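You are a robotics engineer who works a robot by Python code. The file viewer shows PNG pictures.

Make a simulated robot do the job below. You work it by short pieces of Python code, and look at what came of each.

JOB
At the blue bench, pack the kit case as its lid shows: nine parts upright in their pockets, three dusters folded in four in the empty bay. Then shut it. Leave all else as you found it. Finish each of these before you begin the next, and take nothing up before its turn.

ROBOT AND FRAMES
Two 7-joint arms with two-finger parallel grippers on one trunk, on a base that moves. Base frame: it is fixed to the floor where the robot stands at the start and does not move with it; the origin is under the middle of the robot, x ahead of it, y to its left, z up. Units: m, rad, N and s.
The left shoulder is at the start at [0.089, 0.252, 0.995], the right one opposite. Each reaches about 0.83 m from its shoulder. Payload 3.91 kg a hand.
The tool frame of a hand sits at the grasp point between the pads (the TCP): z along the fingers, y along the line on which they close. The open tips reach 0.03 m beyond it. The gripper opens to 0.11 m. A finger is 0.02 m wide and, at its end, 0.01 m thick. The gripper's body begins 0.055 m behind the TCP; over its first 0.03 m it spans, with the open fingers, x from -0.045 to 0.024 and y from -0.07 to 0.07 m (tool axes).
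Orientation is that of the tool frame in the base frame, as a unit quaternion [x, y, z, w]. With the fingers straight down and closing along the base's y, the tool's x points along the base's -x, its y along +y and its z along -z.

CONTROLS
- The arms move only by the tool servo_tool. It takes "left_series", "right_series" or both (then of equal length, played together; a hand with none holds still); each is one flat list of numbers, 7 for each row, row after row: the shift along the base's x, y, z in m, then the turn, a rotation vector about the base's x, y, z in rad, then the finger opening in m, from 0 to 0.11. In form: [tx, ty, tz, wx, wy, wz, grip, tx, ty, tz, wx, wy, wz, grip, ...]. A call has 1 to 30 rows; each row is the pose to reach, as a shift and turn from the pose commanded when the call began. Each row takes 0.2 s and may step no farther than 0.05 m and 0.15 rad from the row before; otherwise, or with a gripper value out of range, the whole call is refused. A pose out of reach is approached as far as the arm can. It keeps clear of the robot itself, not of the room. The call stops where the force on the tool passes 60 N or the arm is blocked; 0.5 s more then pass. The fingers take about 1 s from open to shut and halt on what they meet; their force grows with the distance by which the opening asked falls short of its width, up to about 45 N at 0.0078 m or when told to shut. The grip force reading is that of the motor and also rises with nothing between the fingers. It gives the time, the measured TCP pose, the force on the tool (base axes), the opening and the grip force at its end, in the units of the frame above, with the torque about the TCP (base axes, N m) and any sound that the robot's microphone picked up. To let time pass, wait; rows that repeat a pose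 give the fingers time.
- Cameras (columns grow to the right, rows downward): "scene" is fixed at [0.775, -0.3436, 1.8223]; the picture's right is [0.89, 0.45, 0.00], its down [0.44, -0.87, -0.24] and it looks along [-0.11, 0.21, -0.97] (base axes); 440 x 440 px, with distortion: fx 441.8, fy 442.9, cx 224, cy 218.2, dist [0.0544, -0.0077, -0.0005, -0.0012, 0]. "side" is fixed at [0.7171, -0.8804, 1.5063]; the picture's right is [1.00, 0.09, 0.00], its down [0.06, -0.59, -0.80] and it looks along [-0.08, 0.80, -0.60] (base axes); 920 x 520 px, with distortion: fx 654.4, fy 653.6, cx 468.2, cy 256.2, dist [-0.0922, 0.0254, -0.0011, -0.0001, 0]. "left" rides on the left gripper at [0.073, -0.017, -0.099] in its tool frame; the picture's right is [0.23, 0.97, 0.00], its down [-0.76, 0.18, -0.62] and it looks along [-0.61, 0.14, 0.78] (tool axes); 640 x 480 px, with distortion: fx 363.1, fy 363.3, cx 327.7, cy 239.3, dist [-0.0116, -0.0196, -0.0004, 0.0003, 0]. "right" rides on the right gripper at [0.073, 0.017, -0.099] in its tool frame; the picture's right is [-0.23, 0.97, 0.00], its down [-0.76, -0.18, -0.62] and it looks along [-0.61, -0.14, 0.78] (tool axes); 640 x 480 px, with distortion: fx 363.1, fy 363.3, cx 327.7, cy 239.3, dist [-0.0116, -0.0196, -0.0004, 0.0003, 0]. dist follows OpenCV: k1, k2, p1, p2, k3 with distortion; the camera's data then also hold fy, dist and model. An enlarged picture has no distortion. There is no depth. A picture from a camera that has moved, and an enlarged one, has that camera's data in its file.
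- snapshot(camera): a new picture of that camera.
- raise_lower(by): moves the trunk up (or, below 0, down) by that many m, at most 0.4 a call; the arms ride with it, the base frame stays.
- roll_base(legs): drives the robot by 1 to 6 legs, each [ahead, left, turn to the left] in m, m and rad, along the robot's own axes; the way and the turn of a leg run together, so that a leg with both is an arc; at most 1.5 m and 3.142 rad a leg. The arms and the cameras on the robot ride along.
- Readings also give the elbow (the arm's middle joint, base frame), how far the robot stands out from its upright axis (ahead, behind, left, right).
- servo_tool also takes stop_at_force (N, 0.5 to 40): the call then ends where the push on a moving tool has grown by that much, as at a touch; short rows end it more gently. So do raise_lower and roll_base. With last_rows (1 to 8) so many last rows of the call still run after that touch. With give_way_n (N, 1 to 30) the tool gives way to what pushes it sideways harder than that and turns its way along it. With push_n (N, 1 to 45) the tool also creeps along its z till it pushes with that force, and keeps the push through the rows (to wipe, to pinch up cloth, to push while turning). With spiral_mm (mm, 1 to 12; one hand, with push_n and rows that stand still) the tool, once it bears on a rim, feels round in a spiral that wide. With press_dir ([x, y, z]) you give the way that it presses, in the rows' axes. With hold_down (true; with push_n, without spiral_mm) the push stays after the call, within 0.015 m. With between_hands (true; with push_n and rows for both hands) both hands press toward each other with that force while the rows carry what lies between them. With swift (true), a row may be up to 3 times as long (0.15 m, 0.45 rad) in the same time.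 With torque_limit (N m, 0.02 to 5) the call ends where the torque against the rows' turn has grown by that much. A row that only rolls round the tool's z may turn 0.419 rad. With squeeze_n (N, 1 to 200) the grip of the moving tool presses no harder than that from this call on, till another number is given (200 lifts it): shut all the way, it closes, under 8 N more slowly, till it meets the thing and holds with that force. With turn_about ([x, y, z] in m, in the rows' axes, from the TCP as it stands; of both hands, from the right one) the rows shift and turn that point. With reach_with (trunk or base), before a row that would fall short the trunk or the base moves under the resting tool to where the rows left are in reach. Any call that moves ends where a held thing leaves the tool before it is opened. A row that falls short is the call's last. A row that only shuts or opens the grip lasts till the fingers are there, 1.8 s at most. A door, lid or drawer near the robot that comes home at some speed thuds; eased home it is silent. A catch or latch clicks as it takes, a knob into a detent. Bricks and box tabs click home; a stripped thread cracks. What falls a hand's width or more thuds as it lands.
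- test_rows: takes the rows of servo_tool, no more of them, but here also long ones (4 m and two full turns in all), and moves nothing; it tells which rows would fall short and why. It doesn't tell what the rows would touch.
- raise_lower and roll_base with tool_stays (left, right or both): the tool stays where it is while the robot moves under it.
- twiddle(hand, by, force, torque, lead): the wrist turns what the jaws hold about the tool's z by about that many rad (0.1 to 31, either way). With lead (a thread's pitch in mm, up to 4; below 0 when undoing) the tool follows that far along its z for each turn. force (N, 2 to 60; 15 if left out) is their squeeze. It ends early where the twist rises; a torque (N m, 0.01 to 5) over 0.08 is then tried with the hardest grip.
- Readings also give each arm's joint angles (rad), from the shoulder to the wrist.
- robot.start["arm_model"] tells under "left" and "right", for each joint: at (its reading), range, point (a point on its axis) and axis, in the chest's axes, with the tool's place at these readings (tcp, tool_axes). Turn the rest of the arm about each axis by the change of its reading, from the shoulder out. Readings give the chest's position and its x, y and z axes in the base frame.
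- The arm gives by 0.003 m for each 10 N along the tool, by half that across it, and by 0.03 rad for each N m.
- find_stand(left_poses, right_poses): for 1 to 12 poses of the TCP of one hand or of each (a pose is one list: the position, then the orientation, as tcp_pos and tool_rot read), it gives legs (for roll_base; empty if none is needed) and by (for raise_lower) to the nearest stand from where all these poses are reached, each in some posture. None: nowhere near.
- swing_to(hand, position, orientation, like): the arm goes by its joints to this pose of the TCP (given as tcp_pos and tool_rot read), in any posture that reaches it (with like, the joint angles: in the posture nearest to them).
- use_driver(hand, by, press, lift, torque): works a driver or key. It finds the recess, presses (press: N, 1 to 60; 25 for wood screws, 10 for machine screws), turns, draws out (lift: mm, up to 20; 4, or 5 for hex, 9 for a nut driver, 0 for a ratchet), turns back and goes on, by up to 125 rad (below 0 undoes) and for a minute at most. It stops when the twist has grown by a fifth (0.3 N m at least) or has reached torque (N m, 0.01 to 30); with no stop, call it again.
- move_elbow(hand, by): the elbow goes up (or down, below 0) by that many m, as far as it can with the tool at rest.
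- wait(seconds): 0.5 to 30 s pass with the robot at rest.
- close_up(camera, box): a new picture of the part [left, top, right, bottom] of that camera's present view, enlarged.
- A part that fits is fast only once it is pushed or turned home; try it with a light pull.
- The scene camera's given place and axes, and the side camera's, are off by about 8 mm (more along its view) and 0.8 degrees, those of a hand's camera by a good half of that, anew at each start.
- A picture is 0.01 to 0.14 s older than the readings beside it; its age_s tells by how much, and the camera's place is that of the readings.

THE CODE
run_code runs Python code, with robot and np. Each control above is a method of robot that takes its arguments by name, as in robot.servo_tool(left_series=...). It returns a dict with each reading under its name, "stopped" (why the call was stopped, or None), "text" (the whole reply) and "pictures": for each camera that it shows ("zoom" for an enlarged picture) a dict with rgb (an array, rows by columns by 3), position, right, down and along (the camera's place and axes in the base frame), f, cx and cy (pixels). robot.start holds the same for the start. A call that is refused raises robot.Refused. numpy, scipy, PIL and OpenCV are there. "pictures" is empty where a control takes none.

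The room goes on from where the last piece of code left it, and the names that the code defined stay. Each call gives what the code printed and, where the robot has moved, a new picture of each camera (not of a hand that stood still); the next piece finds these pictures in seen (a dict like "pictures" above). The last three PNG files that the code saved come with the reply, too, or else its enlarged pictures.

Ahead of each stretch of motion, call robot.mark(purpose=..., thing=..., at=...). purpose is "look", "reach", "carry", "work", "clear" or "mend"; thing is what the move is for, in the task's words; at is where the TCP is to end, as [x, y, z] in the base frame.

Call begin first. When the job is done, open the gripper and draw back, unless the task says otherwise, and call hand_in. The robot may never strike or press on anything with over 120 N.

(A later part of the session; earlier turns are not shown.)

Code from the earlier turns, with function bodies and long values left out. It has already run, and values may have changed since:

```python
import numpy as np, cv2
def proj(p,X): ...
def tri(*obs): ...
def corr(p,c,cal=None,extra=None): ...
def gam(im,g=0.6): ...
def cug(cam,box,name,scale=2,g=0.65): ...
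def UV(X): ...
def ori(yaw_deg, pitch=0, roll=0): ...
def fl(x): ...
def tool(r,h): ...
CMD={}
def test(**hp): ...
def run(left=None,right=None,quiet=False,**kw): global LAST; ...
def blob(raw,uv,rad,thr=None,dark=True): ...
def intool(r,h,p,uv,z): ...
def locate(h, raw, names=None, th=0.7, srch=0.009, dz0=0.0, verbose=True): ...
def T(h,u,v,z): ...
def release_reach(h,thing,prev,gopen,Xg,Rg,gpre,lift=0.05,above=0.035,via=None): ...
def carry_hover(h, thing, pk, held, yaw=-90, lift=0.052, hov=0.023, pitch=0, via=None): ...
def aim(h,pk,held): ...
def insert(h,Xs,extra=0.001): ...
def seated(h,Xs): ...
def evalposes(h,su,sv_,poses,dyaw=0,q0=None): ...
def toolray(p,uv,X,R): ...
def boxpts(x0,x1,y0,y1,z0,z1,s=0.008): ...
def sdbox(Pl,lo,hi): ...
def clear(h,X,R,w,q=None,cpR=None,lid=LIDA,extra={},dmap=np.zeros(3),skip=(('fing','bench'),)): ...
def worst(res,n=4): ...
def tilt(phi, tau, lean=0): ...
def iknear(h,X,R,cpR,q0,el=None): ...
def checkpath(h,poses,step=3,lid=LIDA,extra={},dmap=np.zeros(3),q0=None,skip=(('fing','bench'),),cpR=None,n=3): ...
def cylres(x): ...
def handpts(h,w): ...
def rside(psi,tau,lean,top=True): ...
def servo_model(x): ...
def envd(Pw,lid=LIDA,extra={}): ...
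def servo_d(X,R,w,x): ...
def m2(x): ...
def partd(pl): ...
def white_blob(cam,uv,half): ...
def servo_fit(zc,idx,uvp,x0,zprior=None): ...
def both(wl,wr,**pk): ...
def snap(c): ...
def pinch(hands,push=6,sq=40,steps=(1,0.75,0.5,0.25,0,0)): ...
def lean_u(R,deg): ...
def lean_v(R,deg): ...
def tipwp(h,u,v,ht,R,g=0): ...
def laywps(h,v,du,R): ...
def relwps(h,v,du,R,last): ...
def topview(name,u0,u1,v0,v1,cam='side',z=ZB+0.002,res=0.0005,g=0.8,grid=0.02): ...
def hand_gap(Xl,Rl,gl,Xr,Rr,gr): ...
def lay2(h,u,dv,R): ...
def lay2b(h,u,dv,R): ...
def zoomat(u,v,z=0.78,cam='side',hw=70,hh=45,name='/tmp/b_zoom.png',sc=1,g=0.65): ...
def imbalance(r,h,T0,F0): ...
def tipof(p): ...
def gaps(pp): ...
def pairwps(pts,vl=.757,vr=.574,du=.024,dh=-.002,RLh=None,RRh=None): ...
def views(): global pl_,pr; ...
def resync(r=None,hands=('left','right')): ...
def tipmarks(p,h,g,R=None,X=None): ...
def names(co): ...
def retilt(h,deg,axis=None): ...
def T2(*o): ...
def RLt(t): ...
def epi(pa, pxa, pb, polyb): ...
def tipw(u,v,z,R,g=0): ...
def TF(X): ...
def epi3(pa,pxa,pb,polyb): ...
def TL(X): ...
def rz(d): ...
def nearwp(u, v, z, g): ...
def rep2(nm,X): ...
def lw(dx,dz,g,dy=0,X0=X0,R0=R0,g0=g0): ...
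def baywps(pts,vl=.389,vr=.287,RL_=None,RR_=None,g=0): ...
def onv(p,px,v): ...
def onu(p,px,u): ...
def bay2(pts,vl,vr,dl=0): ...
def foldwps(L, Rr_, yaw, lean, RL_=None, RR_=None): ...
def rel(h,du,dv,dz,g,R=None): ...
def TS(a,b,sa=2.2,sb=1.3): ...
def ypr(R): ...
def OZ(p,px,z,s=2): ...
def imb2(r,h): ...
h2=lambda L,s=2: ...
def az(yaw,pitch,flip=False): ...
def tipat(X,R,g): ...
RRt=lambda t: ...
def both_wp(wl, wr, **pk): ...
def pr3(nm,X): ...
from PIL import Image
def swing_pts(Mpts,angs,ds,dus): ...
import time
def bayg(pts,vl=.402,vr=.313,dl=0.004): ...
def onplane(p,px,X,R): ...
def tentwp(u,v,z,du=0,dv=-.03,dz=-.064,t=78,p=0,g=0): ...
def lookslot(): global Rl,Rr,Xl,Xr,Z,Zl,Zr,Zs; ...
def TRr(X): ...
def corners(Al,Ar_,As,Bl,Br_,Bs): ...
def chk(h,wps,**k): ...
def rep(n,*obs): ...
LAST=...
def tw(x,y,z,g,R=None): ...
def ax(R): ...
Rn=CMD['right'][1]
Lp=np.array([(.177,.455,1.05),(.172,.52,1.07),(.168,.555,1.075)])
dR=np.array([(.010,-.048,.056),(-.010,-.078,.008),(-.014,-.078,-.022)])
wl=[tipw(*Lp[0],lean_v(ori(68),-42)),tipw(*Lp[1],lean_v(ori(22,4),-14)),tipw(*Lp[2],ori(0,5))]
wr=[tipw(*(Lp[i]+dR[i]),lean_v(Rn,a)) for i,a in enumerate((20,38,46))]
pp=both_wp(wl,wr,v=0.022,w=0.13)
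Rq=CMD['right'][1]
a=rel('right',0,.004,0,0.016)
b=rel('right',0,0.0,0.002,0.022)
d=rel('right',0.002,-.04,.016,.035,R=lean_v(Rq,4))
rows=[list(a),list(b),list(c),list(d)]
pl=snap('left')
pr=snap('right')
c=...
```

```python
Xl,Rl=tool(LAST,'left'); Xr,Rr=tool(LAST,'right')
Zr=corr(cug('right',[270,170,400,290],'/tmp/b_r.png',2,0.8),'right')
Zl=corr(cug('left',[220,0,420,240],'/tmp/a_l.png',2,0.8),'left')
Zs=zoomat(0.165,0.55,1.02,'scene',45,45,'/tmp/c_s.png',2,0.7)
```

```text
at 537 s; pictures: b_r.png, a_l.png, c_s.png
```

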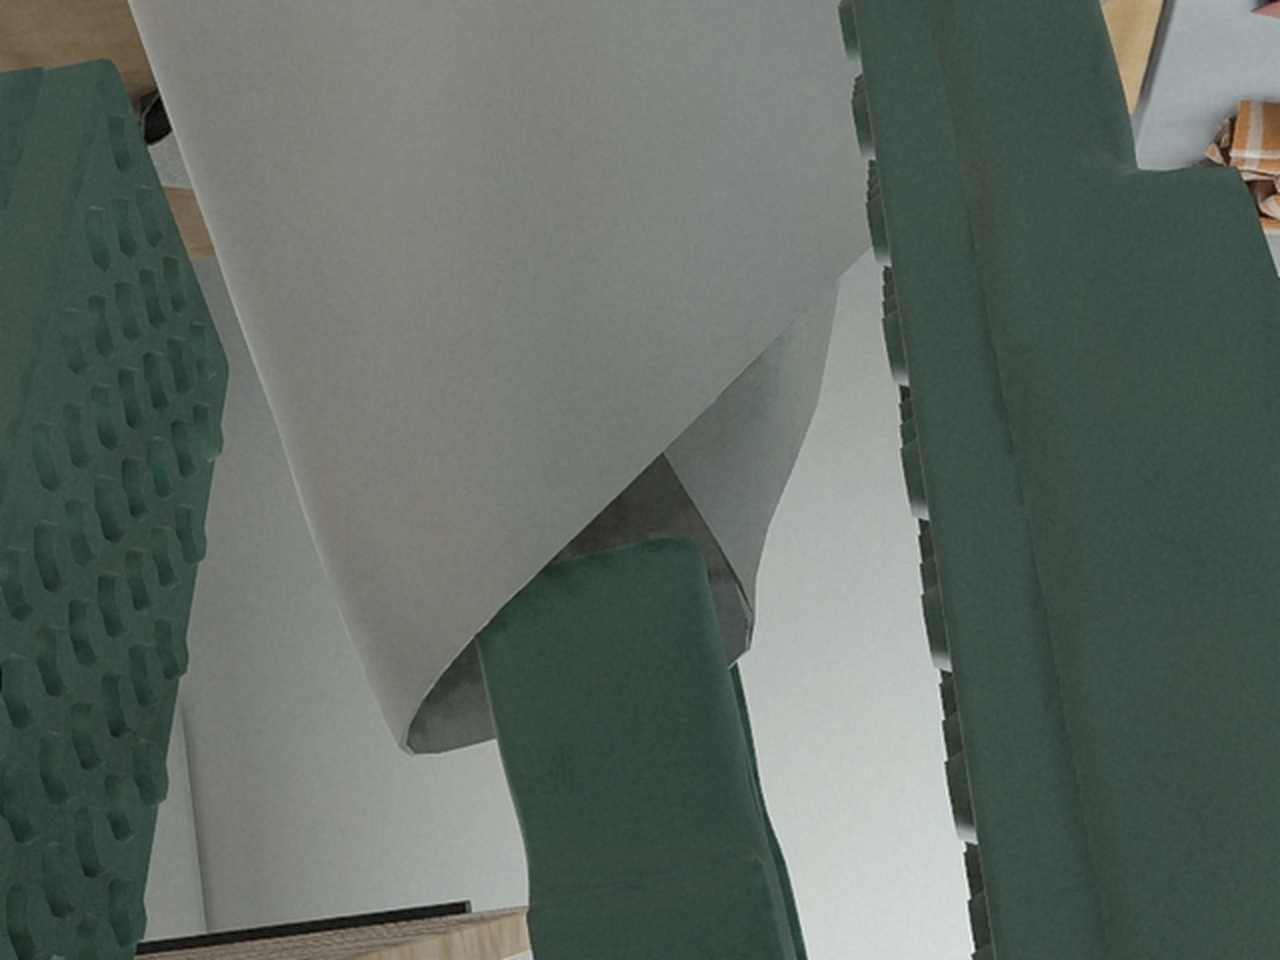

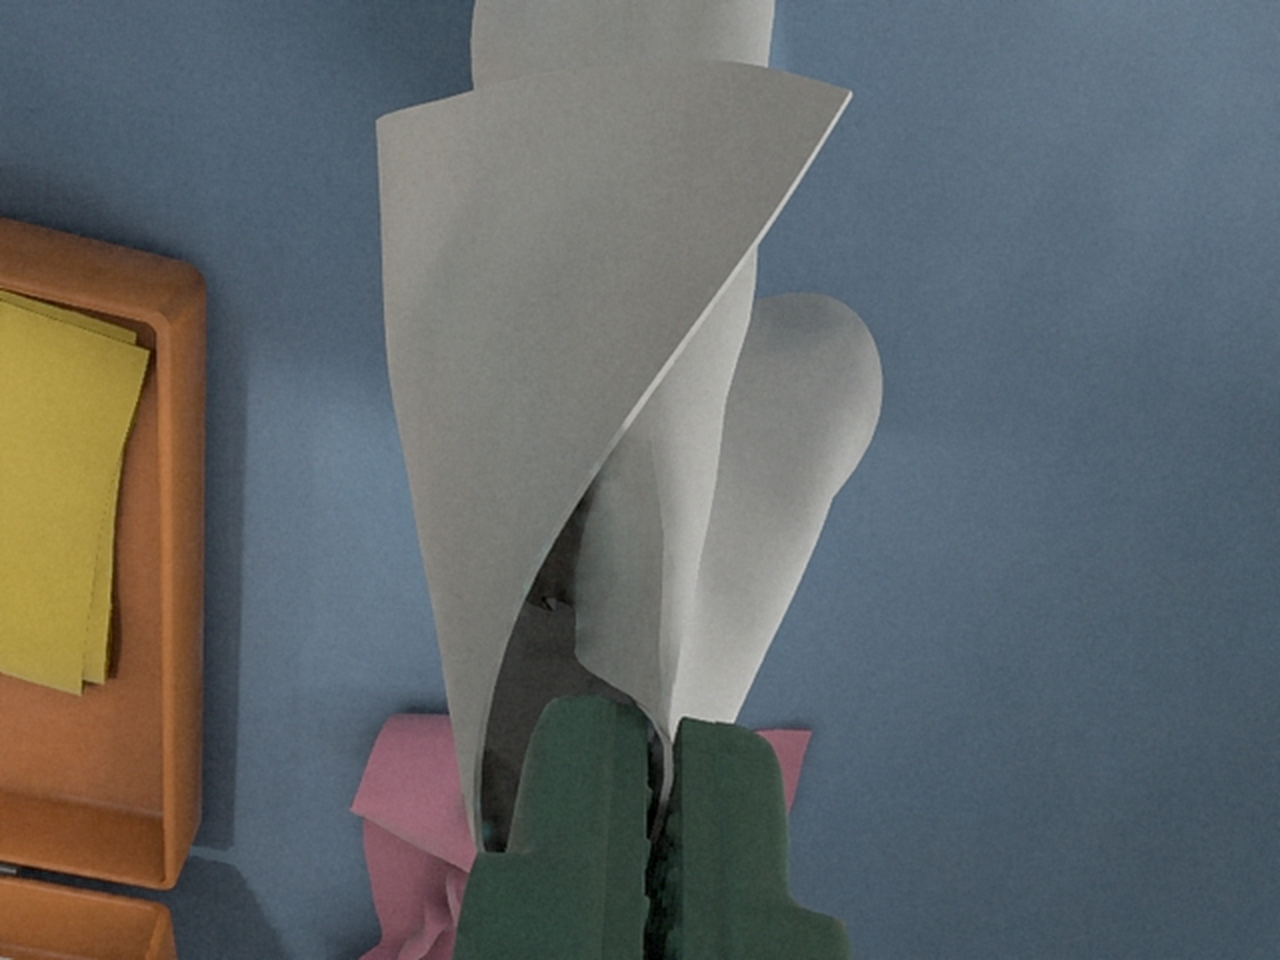

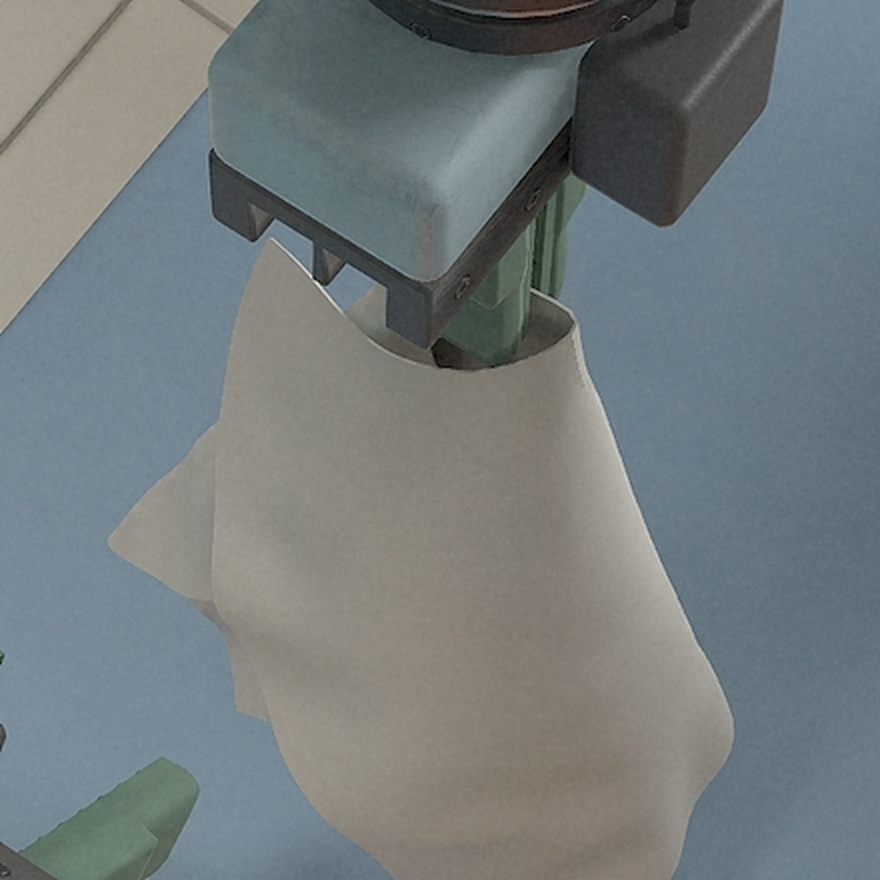

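```python
for px in h2([(412,752),(495,742),(730,664),(748,650)]): print('edge on L plane',px,onplane(Zr,px,Xl,Rl))
for px in h2([(548,562),(690,540),(705,560)]): print('tip',px,onplane(Zr,px,Xl+Rl.apply([0,-.008,0]),Rl))
X,e=tri((Zl,(851/2,93/2)),(Zs,(272/2,238/2))); print('B corner',TL(X),e)
eS=h2([(272,238),(320,290),(360,335),(410,360),(470,371),(530,358),(570,333),(575,318),(560,300),(530,290)])
for px in h2([(760,240),(630,425),(545,555),(500,680),(480,800)]):
    print('B edge',TL(epi3(Zl,px,Zs,eS)))
eR=h2([(748,650),(752,615),(730,570),(665,455)])
for px in h2([(668,745),(640,700),(580,660)]):
    print('A edge',TL(epi3(Zl,px,Zr,eR)))
```

```text
edge on L plane (206.0, 376.0) [-20.7   0.   11.5]
edge on L plane (247.5, 371.0) [-13.1   0.   10.7]
edge on L plane (365.0, 332.0) [ 9.2  0.  12.9]
edge on L plane (374.0, 325.0) [11.1  0.  13.8]
tip (274.0, 281.0) [-3.9  0.  24.7]
tip (345.0, 270.0) [ 8.8  0.  23.8]
tip (352.5, 280.0) [ 9.7 -0.  21.8]
B corner [58.6  7.  67.4] [0.0, 0.0]
B edge [44.8  1.2 61.9]
B edge [28.3 -8.4 48.4]
B edge [ 17.9 -14.4  37.2]
B edge [  7.1 -16.5  30.6]
B edge [ -2.7 -16.4  23.9]
A edge [12.  -0.7 16.1]
A edge [ 8.8 -2.8 29.2]
A edge [ 9.3 -9.2 31.7]
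at 537 s; pictures: none, as the robot has not moved
```

```python
wl=[tipw(.168,.570,1.055,ori(0,-1)),tipw(.168,.570,1.022,ori(0,-6)),tipw(.168,.51,.965,ori(0,-8)),tipw(.168,.425,.922,ori(0,-6))]
wr=[tipw(.158,.425,1.055,lean_v(ori(138),50),.05),tipw(.160,.41,1.02,lean_v(ori(182),56),.07),tipw(.163,.375,.965,lean_v(ori(226),64),.09),tipw(.166,.335,.895,RRt(72),.1)]
pp=both_wp(wl,wr,v=0.022,w=0.135)
print(len(pp['left']),gaps(pp)[::3]); t=test(**pp); print(t)
checkpath('left',pp['left'],step=8); checkpath('right',pp['right'],step=4)
```

```text
25 [(92, 121), (93, 134), (90, 146), (91, 154), (89, 156), (79, 144), (82, 129), (95, 108), (87, 93)]
every row is in reach
0 [ 166.  557. 1099.] e0.000 m0.32 el [0.11 0.86 1.24] [('elbow-shelf', 165), ('upper-shelf', 170), ('fore-shelf', 193)]
8 [ 169.  570. 1067.] e0.000 m0.32 el [0.11 0.87 1.21] [('elbow-shelf', 151), ('upper-shelf', 159), ('fore-shelf', 168)]
16 [ 171.  522. 1003.] e0.000 m0.41 el [0.14 0.83 1.18] [('elbow-shelf', 134), ('upper-shelf', 139), ('fore-shelf', 176)]
24 [171. 425. 948.] e0.000 m0.47 el [0.16 0.73 1.16] [('fing-case', 136), ('elbow-shelf', 165), ('upper-shelf', 170)]
0 [ 156.  417. 1086.] e0.000 m0.35 el [ 0.05 -0.01  1.17] [('fing-case', 266), ('cam-case', 291), ('upper-bench', 311)]
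4 [ 157.  408. 1075.] e0.000 m0.32 el [ 0.04 -0.02  1.15] [('fing-case', 257), ('cam-case', 273), ('body-case', 294)]
8 [ 159.  397. 1055.] e0.000 m0.29 el [ 0.03 -0.03  1.12] [('fing-case', 224), ('body-case', 254), ('cam-case', 256)]
12 [ 160.  384. 1028.] e0.000 m0.28 el [ 0.01 -0.04  1.08] [('fing-case', 186), ('body-case', 219), ('body-bench', 243)]
16 [162. 359. 989.] e0.000 m0.28 el [-0.02 -0.06  1.05] [('fing-case', 144), ('body-case', 175), ('body-bench', 196)]
20 [164. 332. 943.] e0.000 m0.34 el [-0.05 -0.07  1.02] [('fing-case', 105), ('body-case', 128), ('body-bench', 151)]
24 [166. 310. 903.] e0.000 m0.44 el [-0.07 -0.07  1.  ] [('fing-case', 84), ('body-case', 96), ('body-bench', 109)]
at 537 s; pictures: scene, side
```

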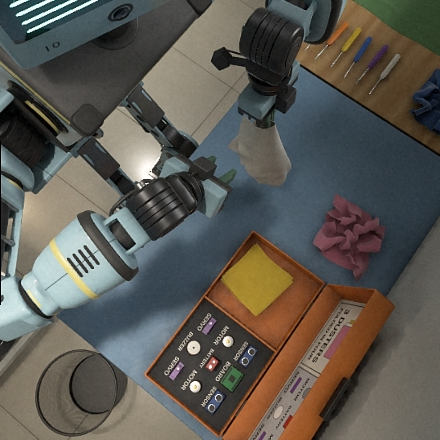

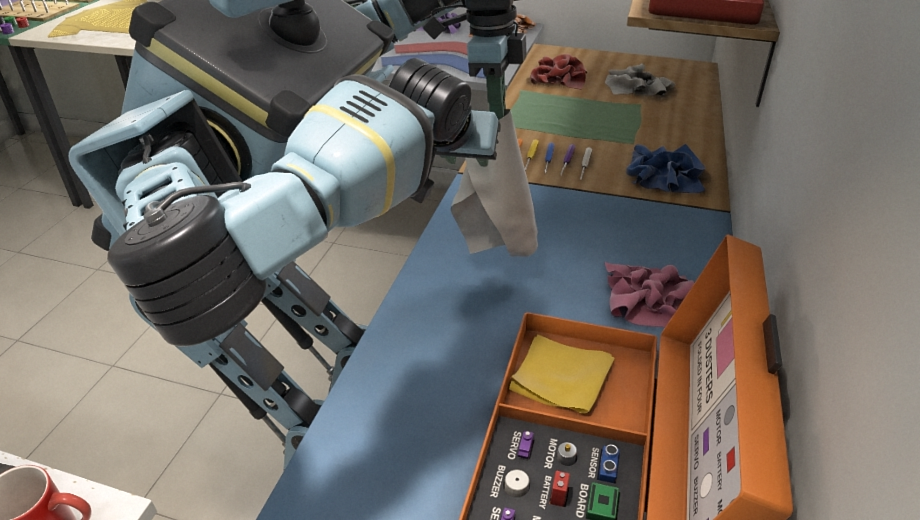

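```python
robot.mark(purpose='work',thing='grey duster',at=fl(wl[-1][0]))
r=run(**pp); time.sleep(1.5)
pl=snap('left'); pr=snap('right')
for c,p in (('left',pl),('right',pr)):
    Image.fromarray(gam(p['rgb'],0.8)).resize((1280,960),Image.LANCZOS).save('/tmp/a_%s.png'%c)
zs=zoomat(0.17,0.47,0.85,'scene',hw=65,hh=65,name='/tmp/c_s.png',sc=2)
```

```text
t=542.7 stopped=None
  left uvz [171.  424.2 947.7] ypr [-0.1 -5.9 -0.1] w 0.0018 gf 45.0 F [0.4, -0.2, -0.5] q [ 2.29  0.07 -1.65  1.64 -1.28  1.5  -1.6 ] el [0.16 0.73 1.15]
  right uvz [166.2 309.5 902.5] ypr [-90.3 -72.1  -0.5] w 0.0998 gf 0.0 F [-0.8, -0.4, 0.4] q [ 1.28  1.21 -1.04  2.07 -0.7   0.79 -1.38] el [-0.07 -0.07  1.  ]
   > left joints allow a turn about the tool's z of: [1.396, -5.061] | right joints allow a turn about the tool's z of: [5.061, -1.92]
at 544 s; pictures: scene, right, left, side, a_left.png, a_right.png, c_s.png
```

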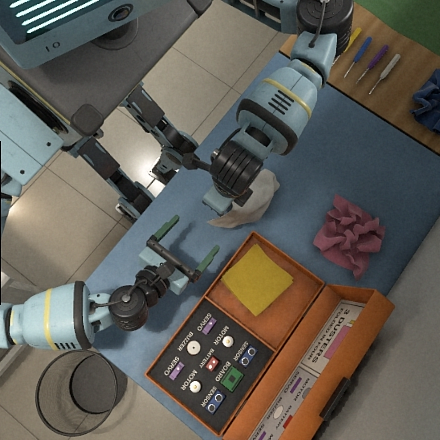

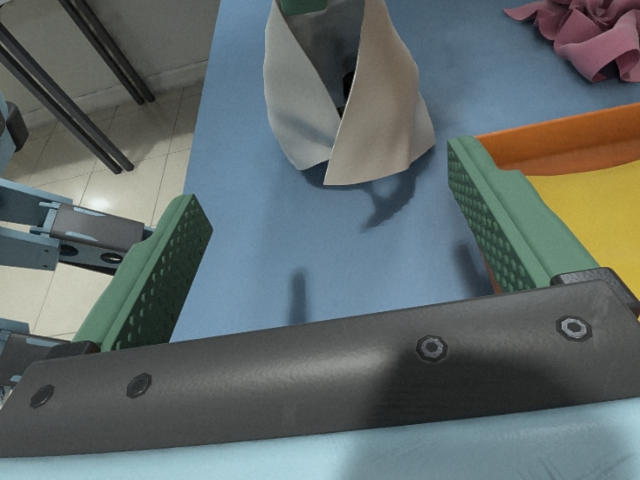

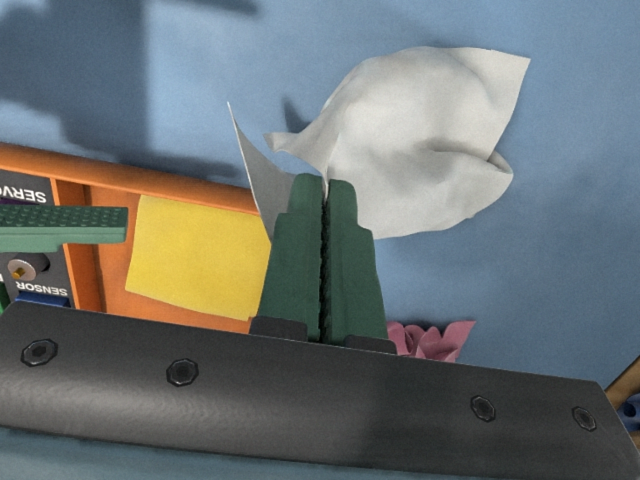

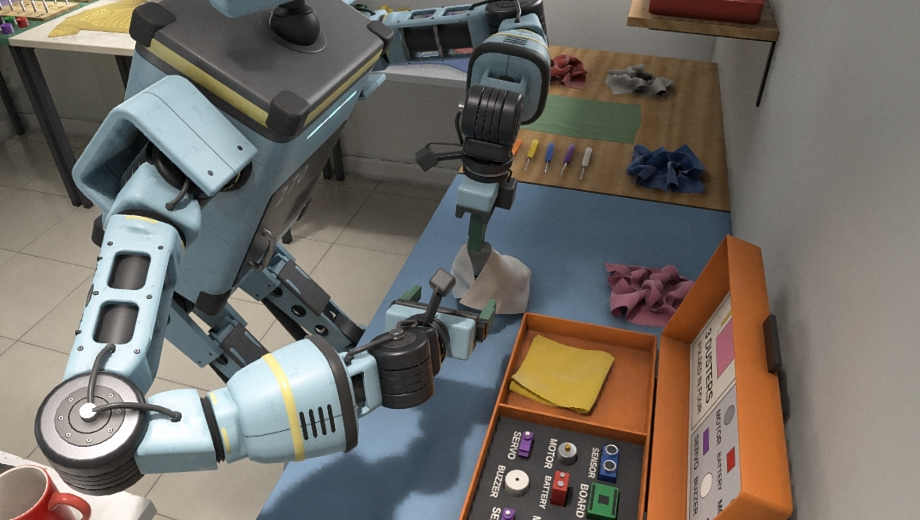

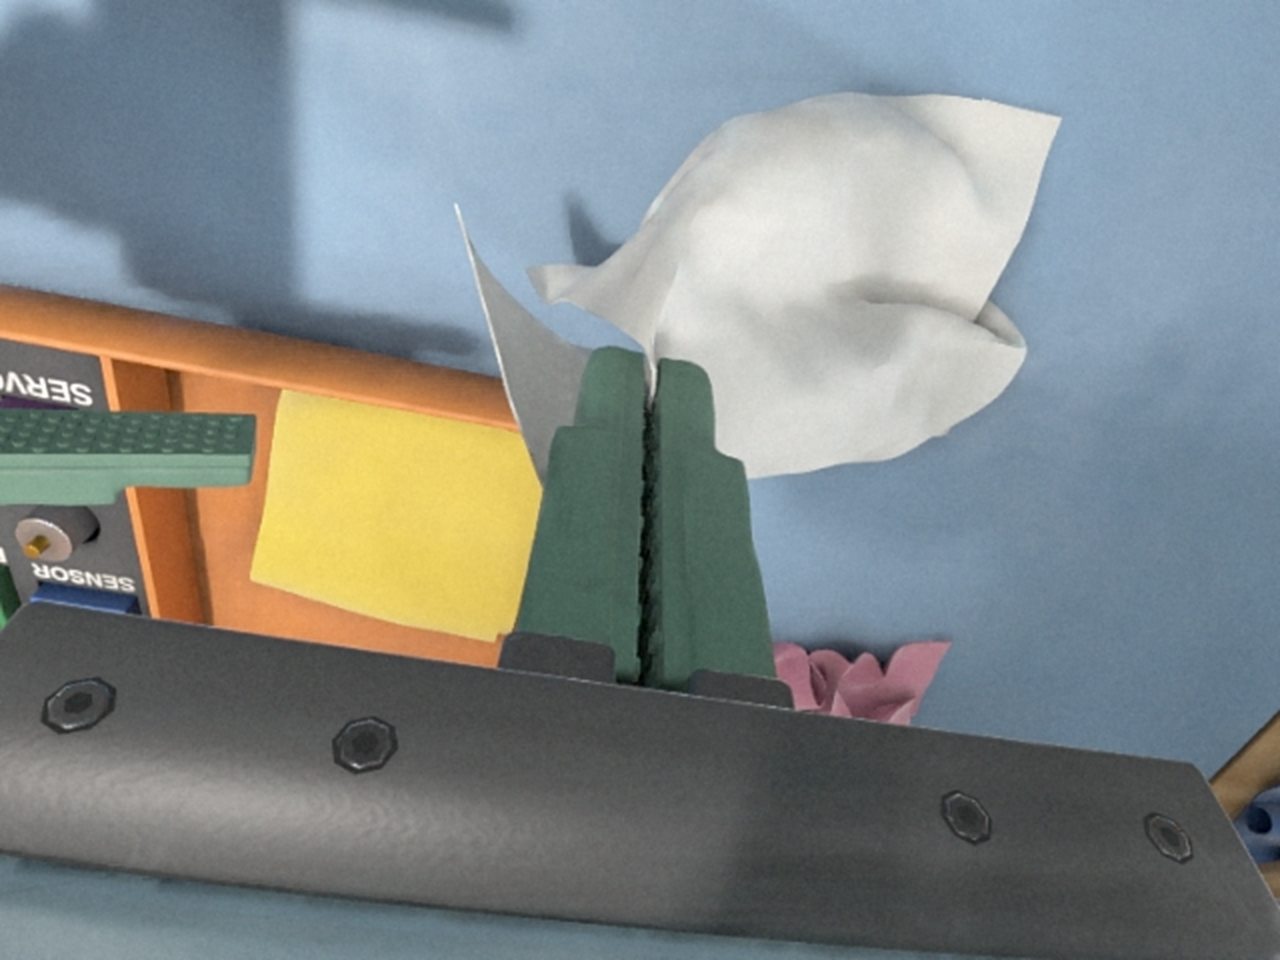

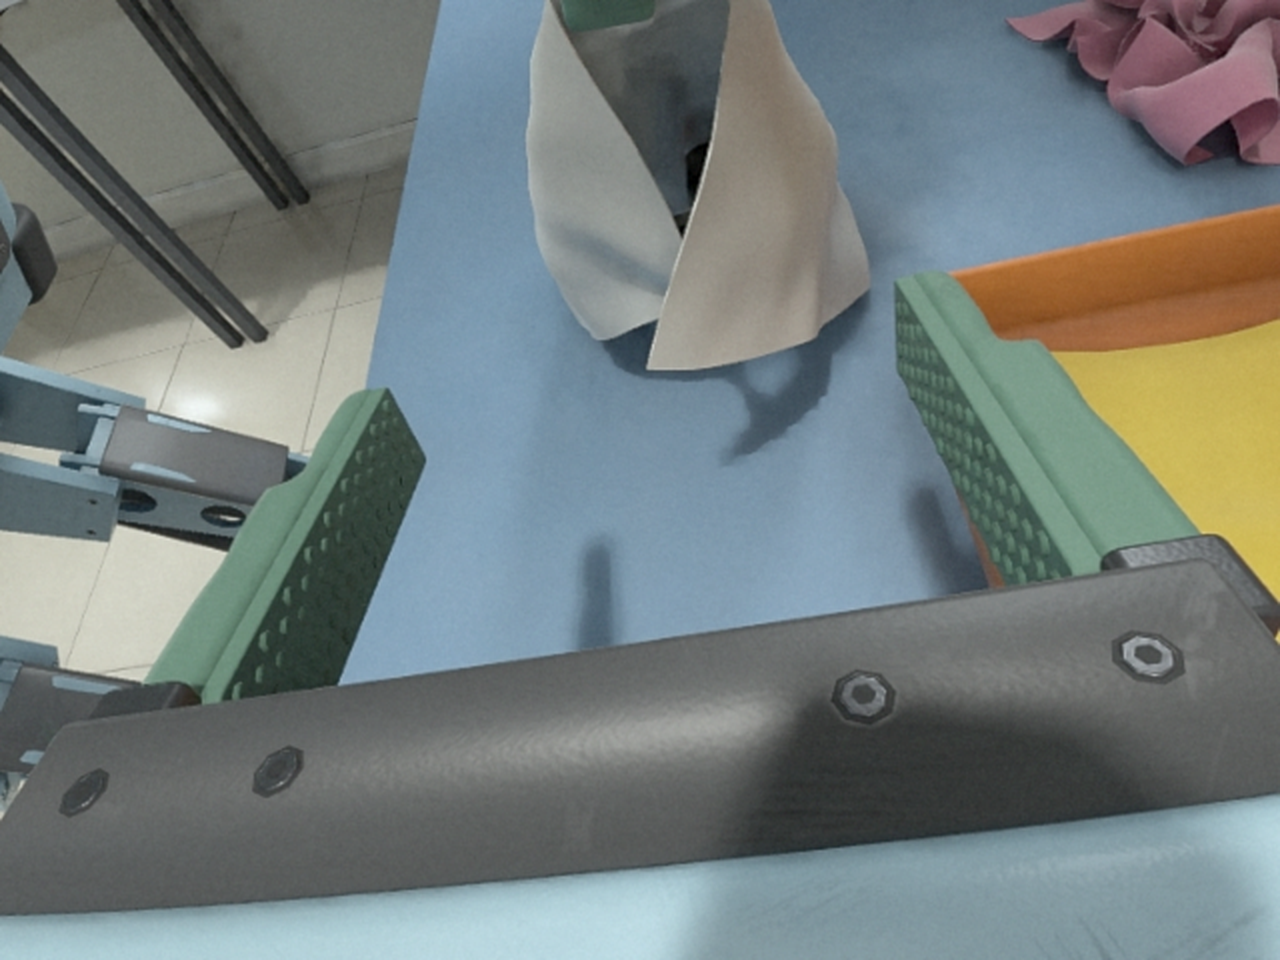

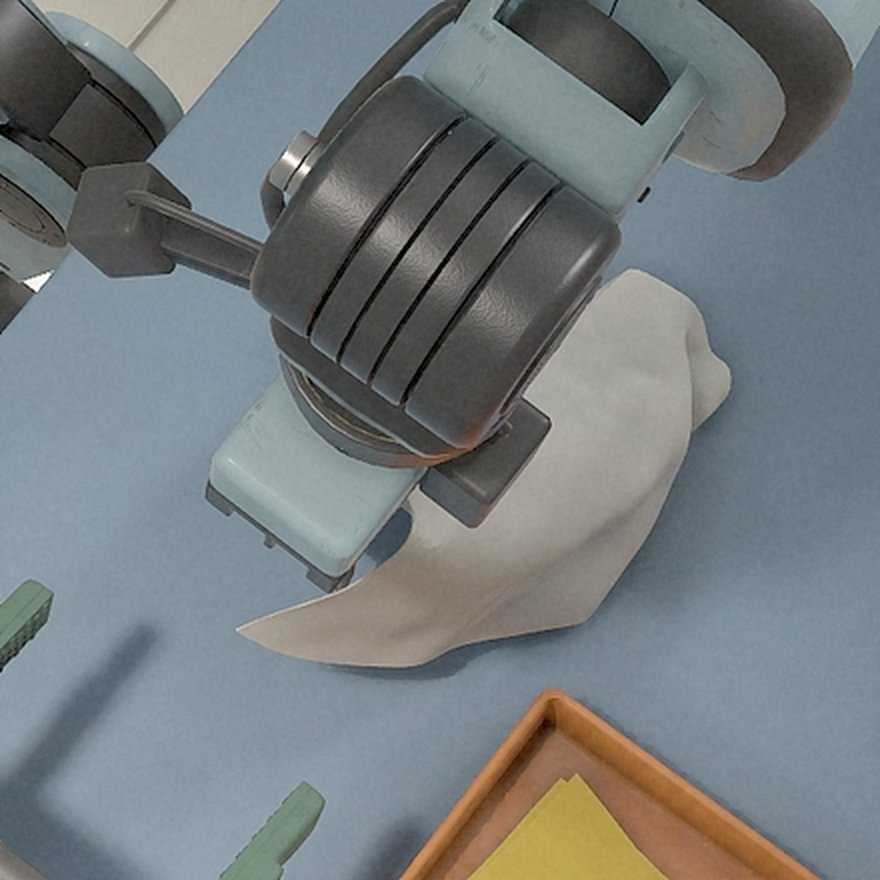

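```python
Xl,Rl=tool(LAST,'left'); Xr,Rr=tool(LAST,'right')
Zl=corr(cug('left',[200,70,400,220],'/tmp/a_l.png',2,0.8),'left')
Zr=corr(cug('right',[220,0,480,195],'/tmp/b_r.png',2,0.8),'right')
Zd=zoomat(0.17,0.41,0.86,'side',50,40,'/tmp/c_s.png',1.3,0.7)
```

```text
at 544 s; pictures: a_l.png, b_r.png, c_s.png
```

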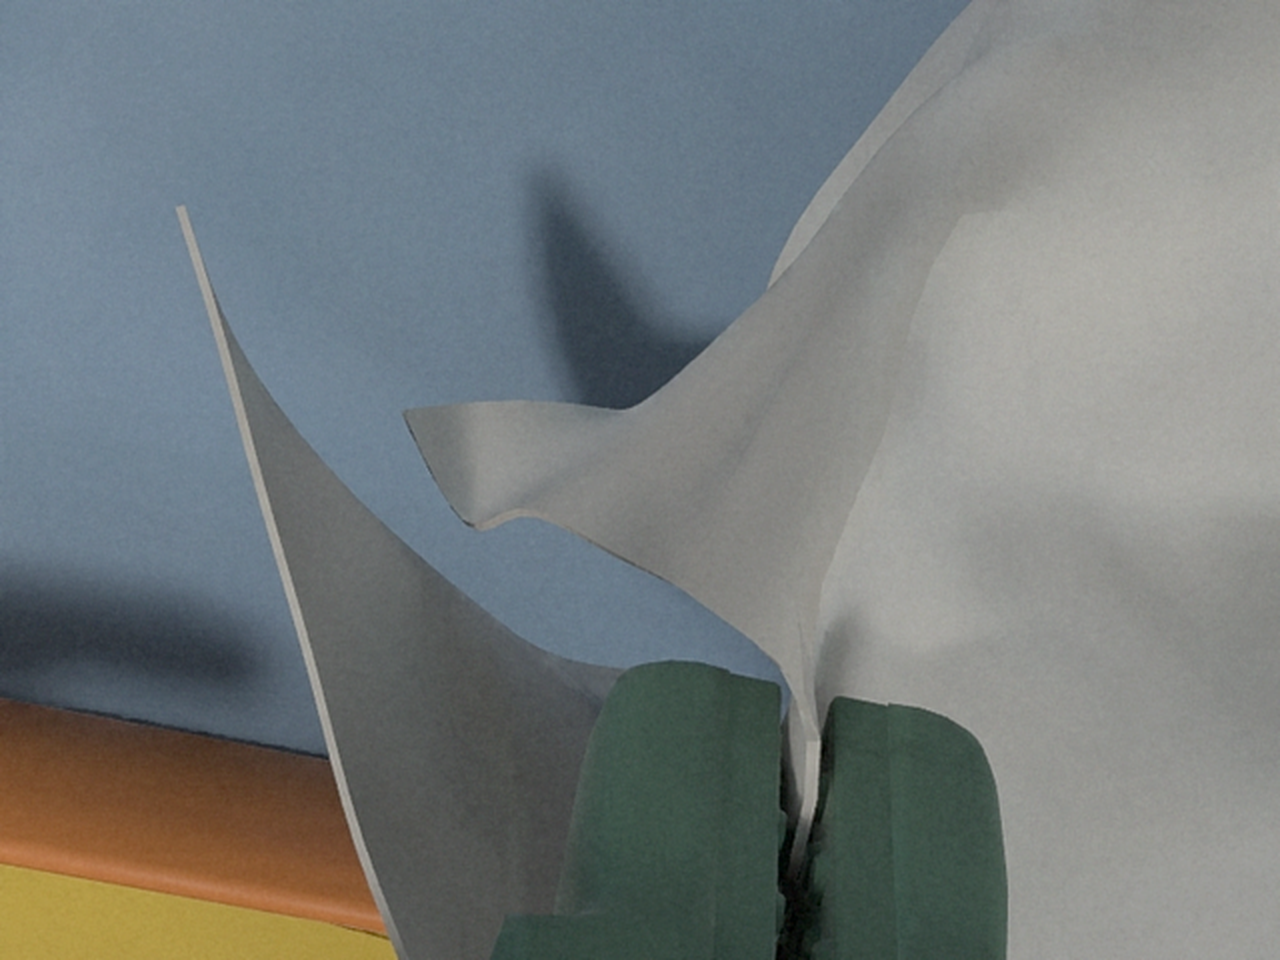

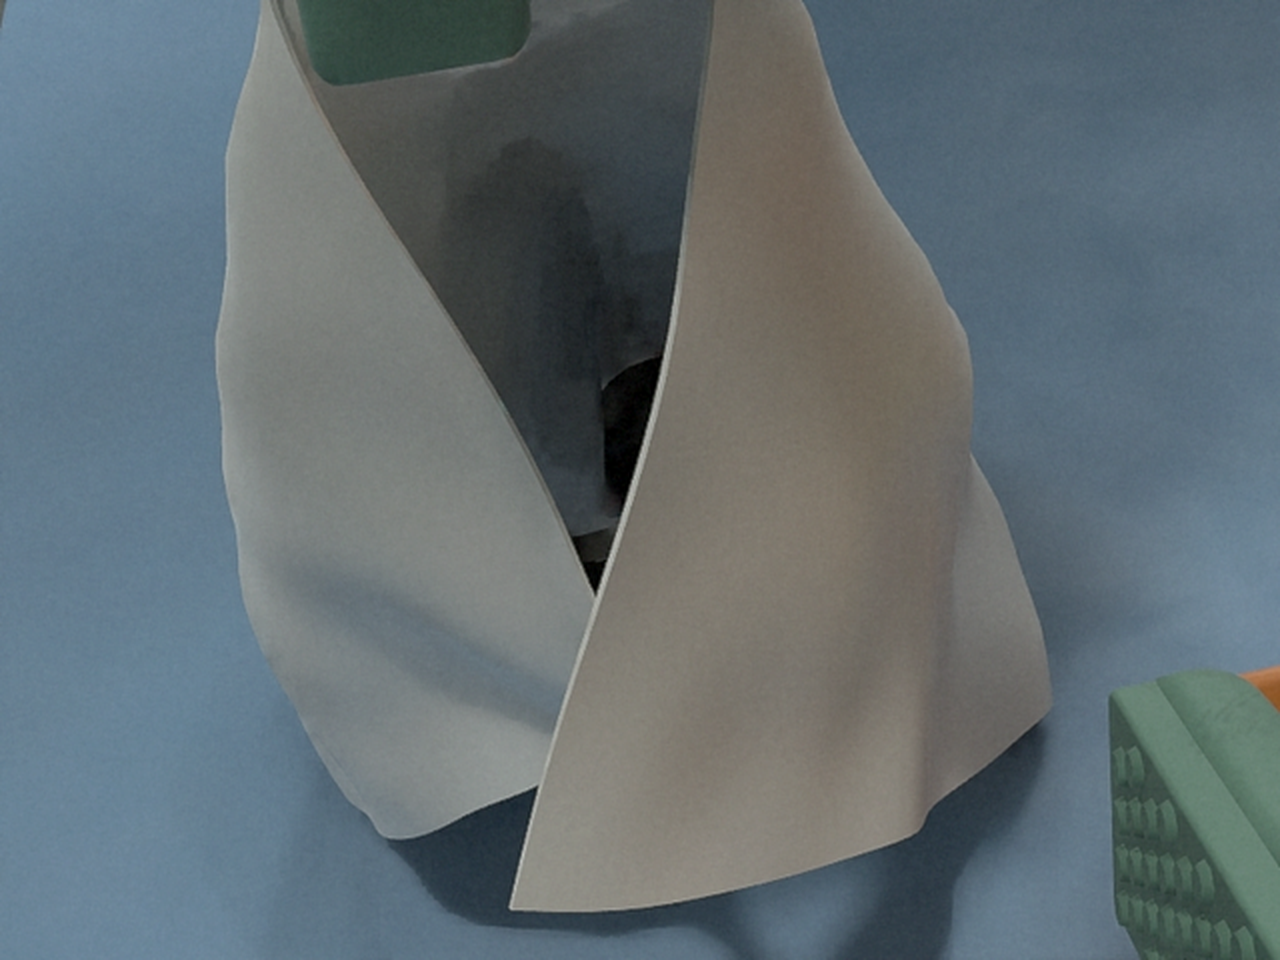

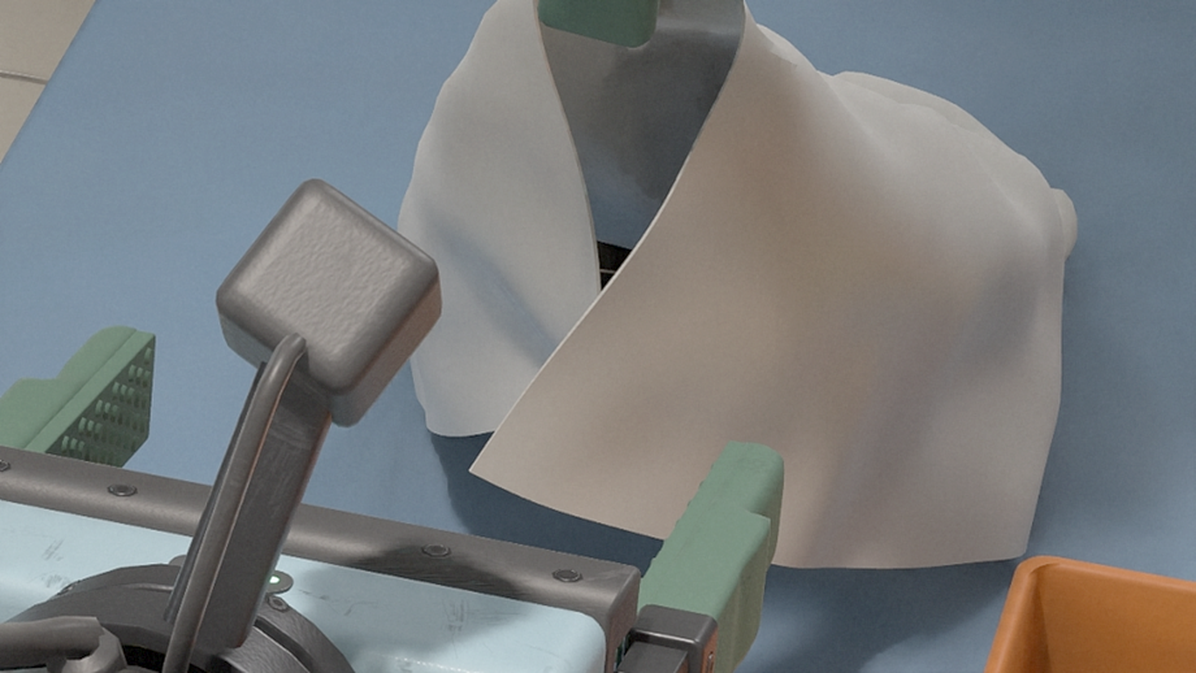

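```python
Pl=tipof(tool(LAST,'left'))
def pr3(nm,X): print(nm,np.round((UV(X)-UV(Pl))*1000),round(1000*np.linalg.norm(X-Pl)))
X,e=tri((Zl,(182/2,207/2)),(Zr,(511/2,909/2))); pr3('B LR',X); print(e)
X,e=tri((Zl,(182/2,207/2)),(Zd,(470/1.3,470/1.3))); pr3('B LS',X); print(e)
tB=h2([(713,0),(700,120),(682,270),(660,390),(625,520),(596,600),(550,750),(511,909)])
for p in h2([(250,430),(320,700),(395,940)]): pr3('B top',epi3(Zl,p,Zr,tB))
tA=h2([(272,0),(320,110),(400,240),(480,365),(545,485),(596,597),(650,740)])
for p in h2([(790,690),(720,615),(620,555),(530,515),(480,528)]): pr3('A top',epi3(Zl,p,Zr,tA))
sA=h2([(385,835),(420,835),(480,808),(537,787),(650,745)])
for p in h2([(407,411),(480,528)]):
    X=epi3(Zl,p,Zr,sA); pr3('A side',X); print(proj(Zr,[X])[0]*2)
sB=h2([(511,909),(620,910),(760,885),(918,830),(935,805),(1050,708)])
for p in h2([(520,640),(620,668)]): pr3('B side',epi3(Zl,p,Zr,sB))
```

```text
B LR [-10. -51. -70.] 87
[0.0012, 0.0012]
B LS [-12. -51. -66.] 84
[0.0001, 0.0001]
B top [  1. -42. -53.] 68
B top [ 14. -32. -34.] 48
B top [ 23. -23. -16.] 36
A top [-10.  -1.   4.] 11
A top [ -2.  -4. -27.] 27
A top [  5. -12. -55.] 57
A top [  8. -20. -68.] 72
A top [  8. -24. -63.] 67
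A side [  2. -32. -69.] 76
[585.2996 768.7937]
A side [ 11. -25. -73.] 78
[659.3841 736.9893]
B side [  36.  -19. -106.] 113
B side [  42.   -8. -118.] 125
at 544 s; pictures: none, as the robot has not moved
```

```python
wl=[tipw(.136,.413,.914,ori(0,-6))]; wr=[tipw(.138,.335,.893,RRt(76),.1)]
pp=both(wl,wr,v=0.012)
print(len(pp['left']),gaps(pp)); t=test(**pp); print(t); assert 'every row' in t
robot.mark(purpose='work',thing='even the two corners of the grey duster',at=fl(wl[-1][0]))
r=run(**pp); time.sleep(1)
def look3(hw=50):
    global Xl,Rl,Xr,Rr,Zl,Zr,Zd,Pl
    Xl,Rl=tool(LAST,'left'); Xr,Rr=tool(LAST,'right'); Pl=tipof((Xl,Rl))
    Zl=corr(cug('left',[170,50,410,230],'/tmp/a_l.png',2,0.8),'left')
    Zr=corr(cug('right',[200,0,480,210],'/tmp/b_r.png',2,0.8),'right')
    t=UV(Pl); Zd=zoomat(t[0],t[1]-.015,t[2]-.05,'side',hw,hw*.8,'/tmp/c_s.png',1.3,0.7)
look3()
```

```text
5 [(86, 91), (83, 88), (81, 84), (78, 82), (77, 80)]
every row is in reach
t=545.9 stopped=None
  left uvz [138.8 412.3 940.2] ypr [-0.1 -5.9 -0.1] w 0.0018 gf 45.1 F [0.4, -0.1, -0.4] q [ 2.29  0.04 -1.66  1.71 -1.29  1.46 -1.5 ] el [0.16 0.72 1.16]
  right uvz [137.8 309.1 899.1] ypr [-89.9 -76.2   0.1] w 0.0998 gf 0.2 F [-0.7, -0.2, 0.0] q [ 1.15  1.26 -1.    2.13 -0.59  0.74 -1.54] el [-0.09 -0.08  1.  ]
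   > left joints allow a turn about the tool's z of: [1.571, -4.712] | right joints allow a turn about the tool's z of: [5.236, -1.92]
at 546 s; pictures: scene, right, left, side, a_l.png, b_r.png, c_s.png
```

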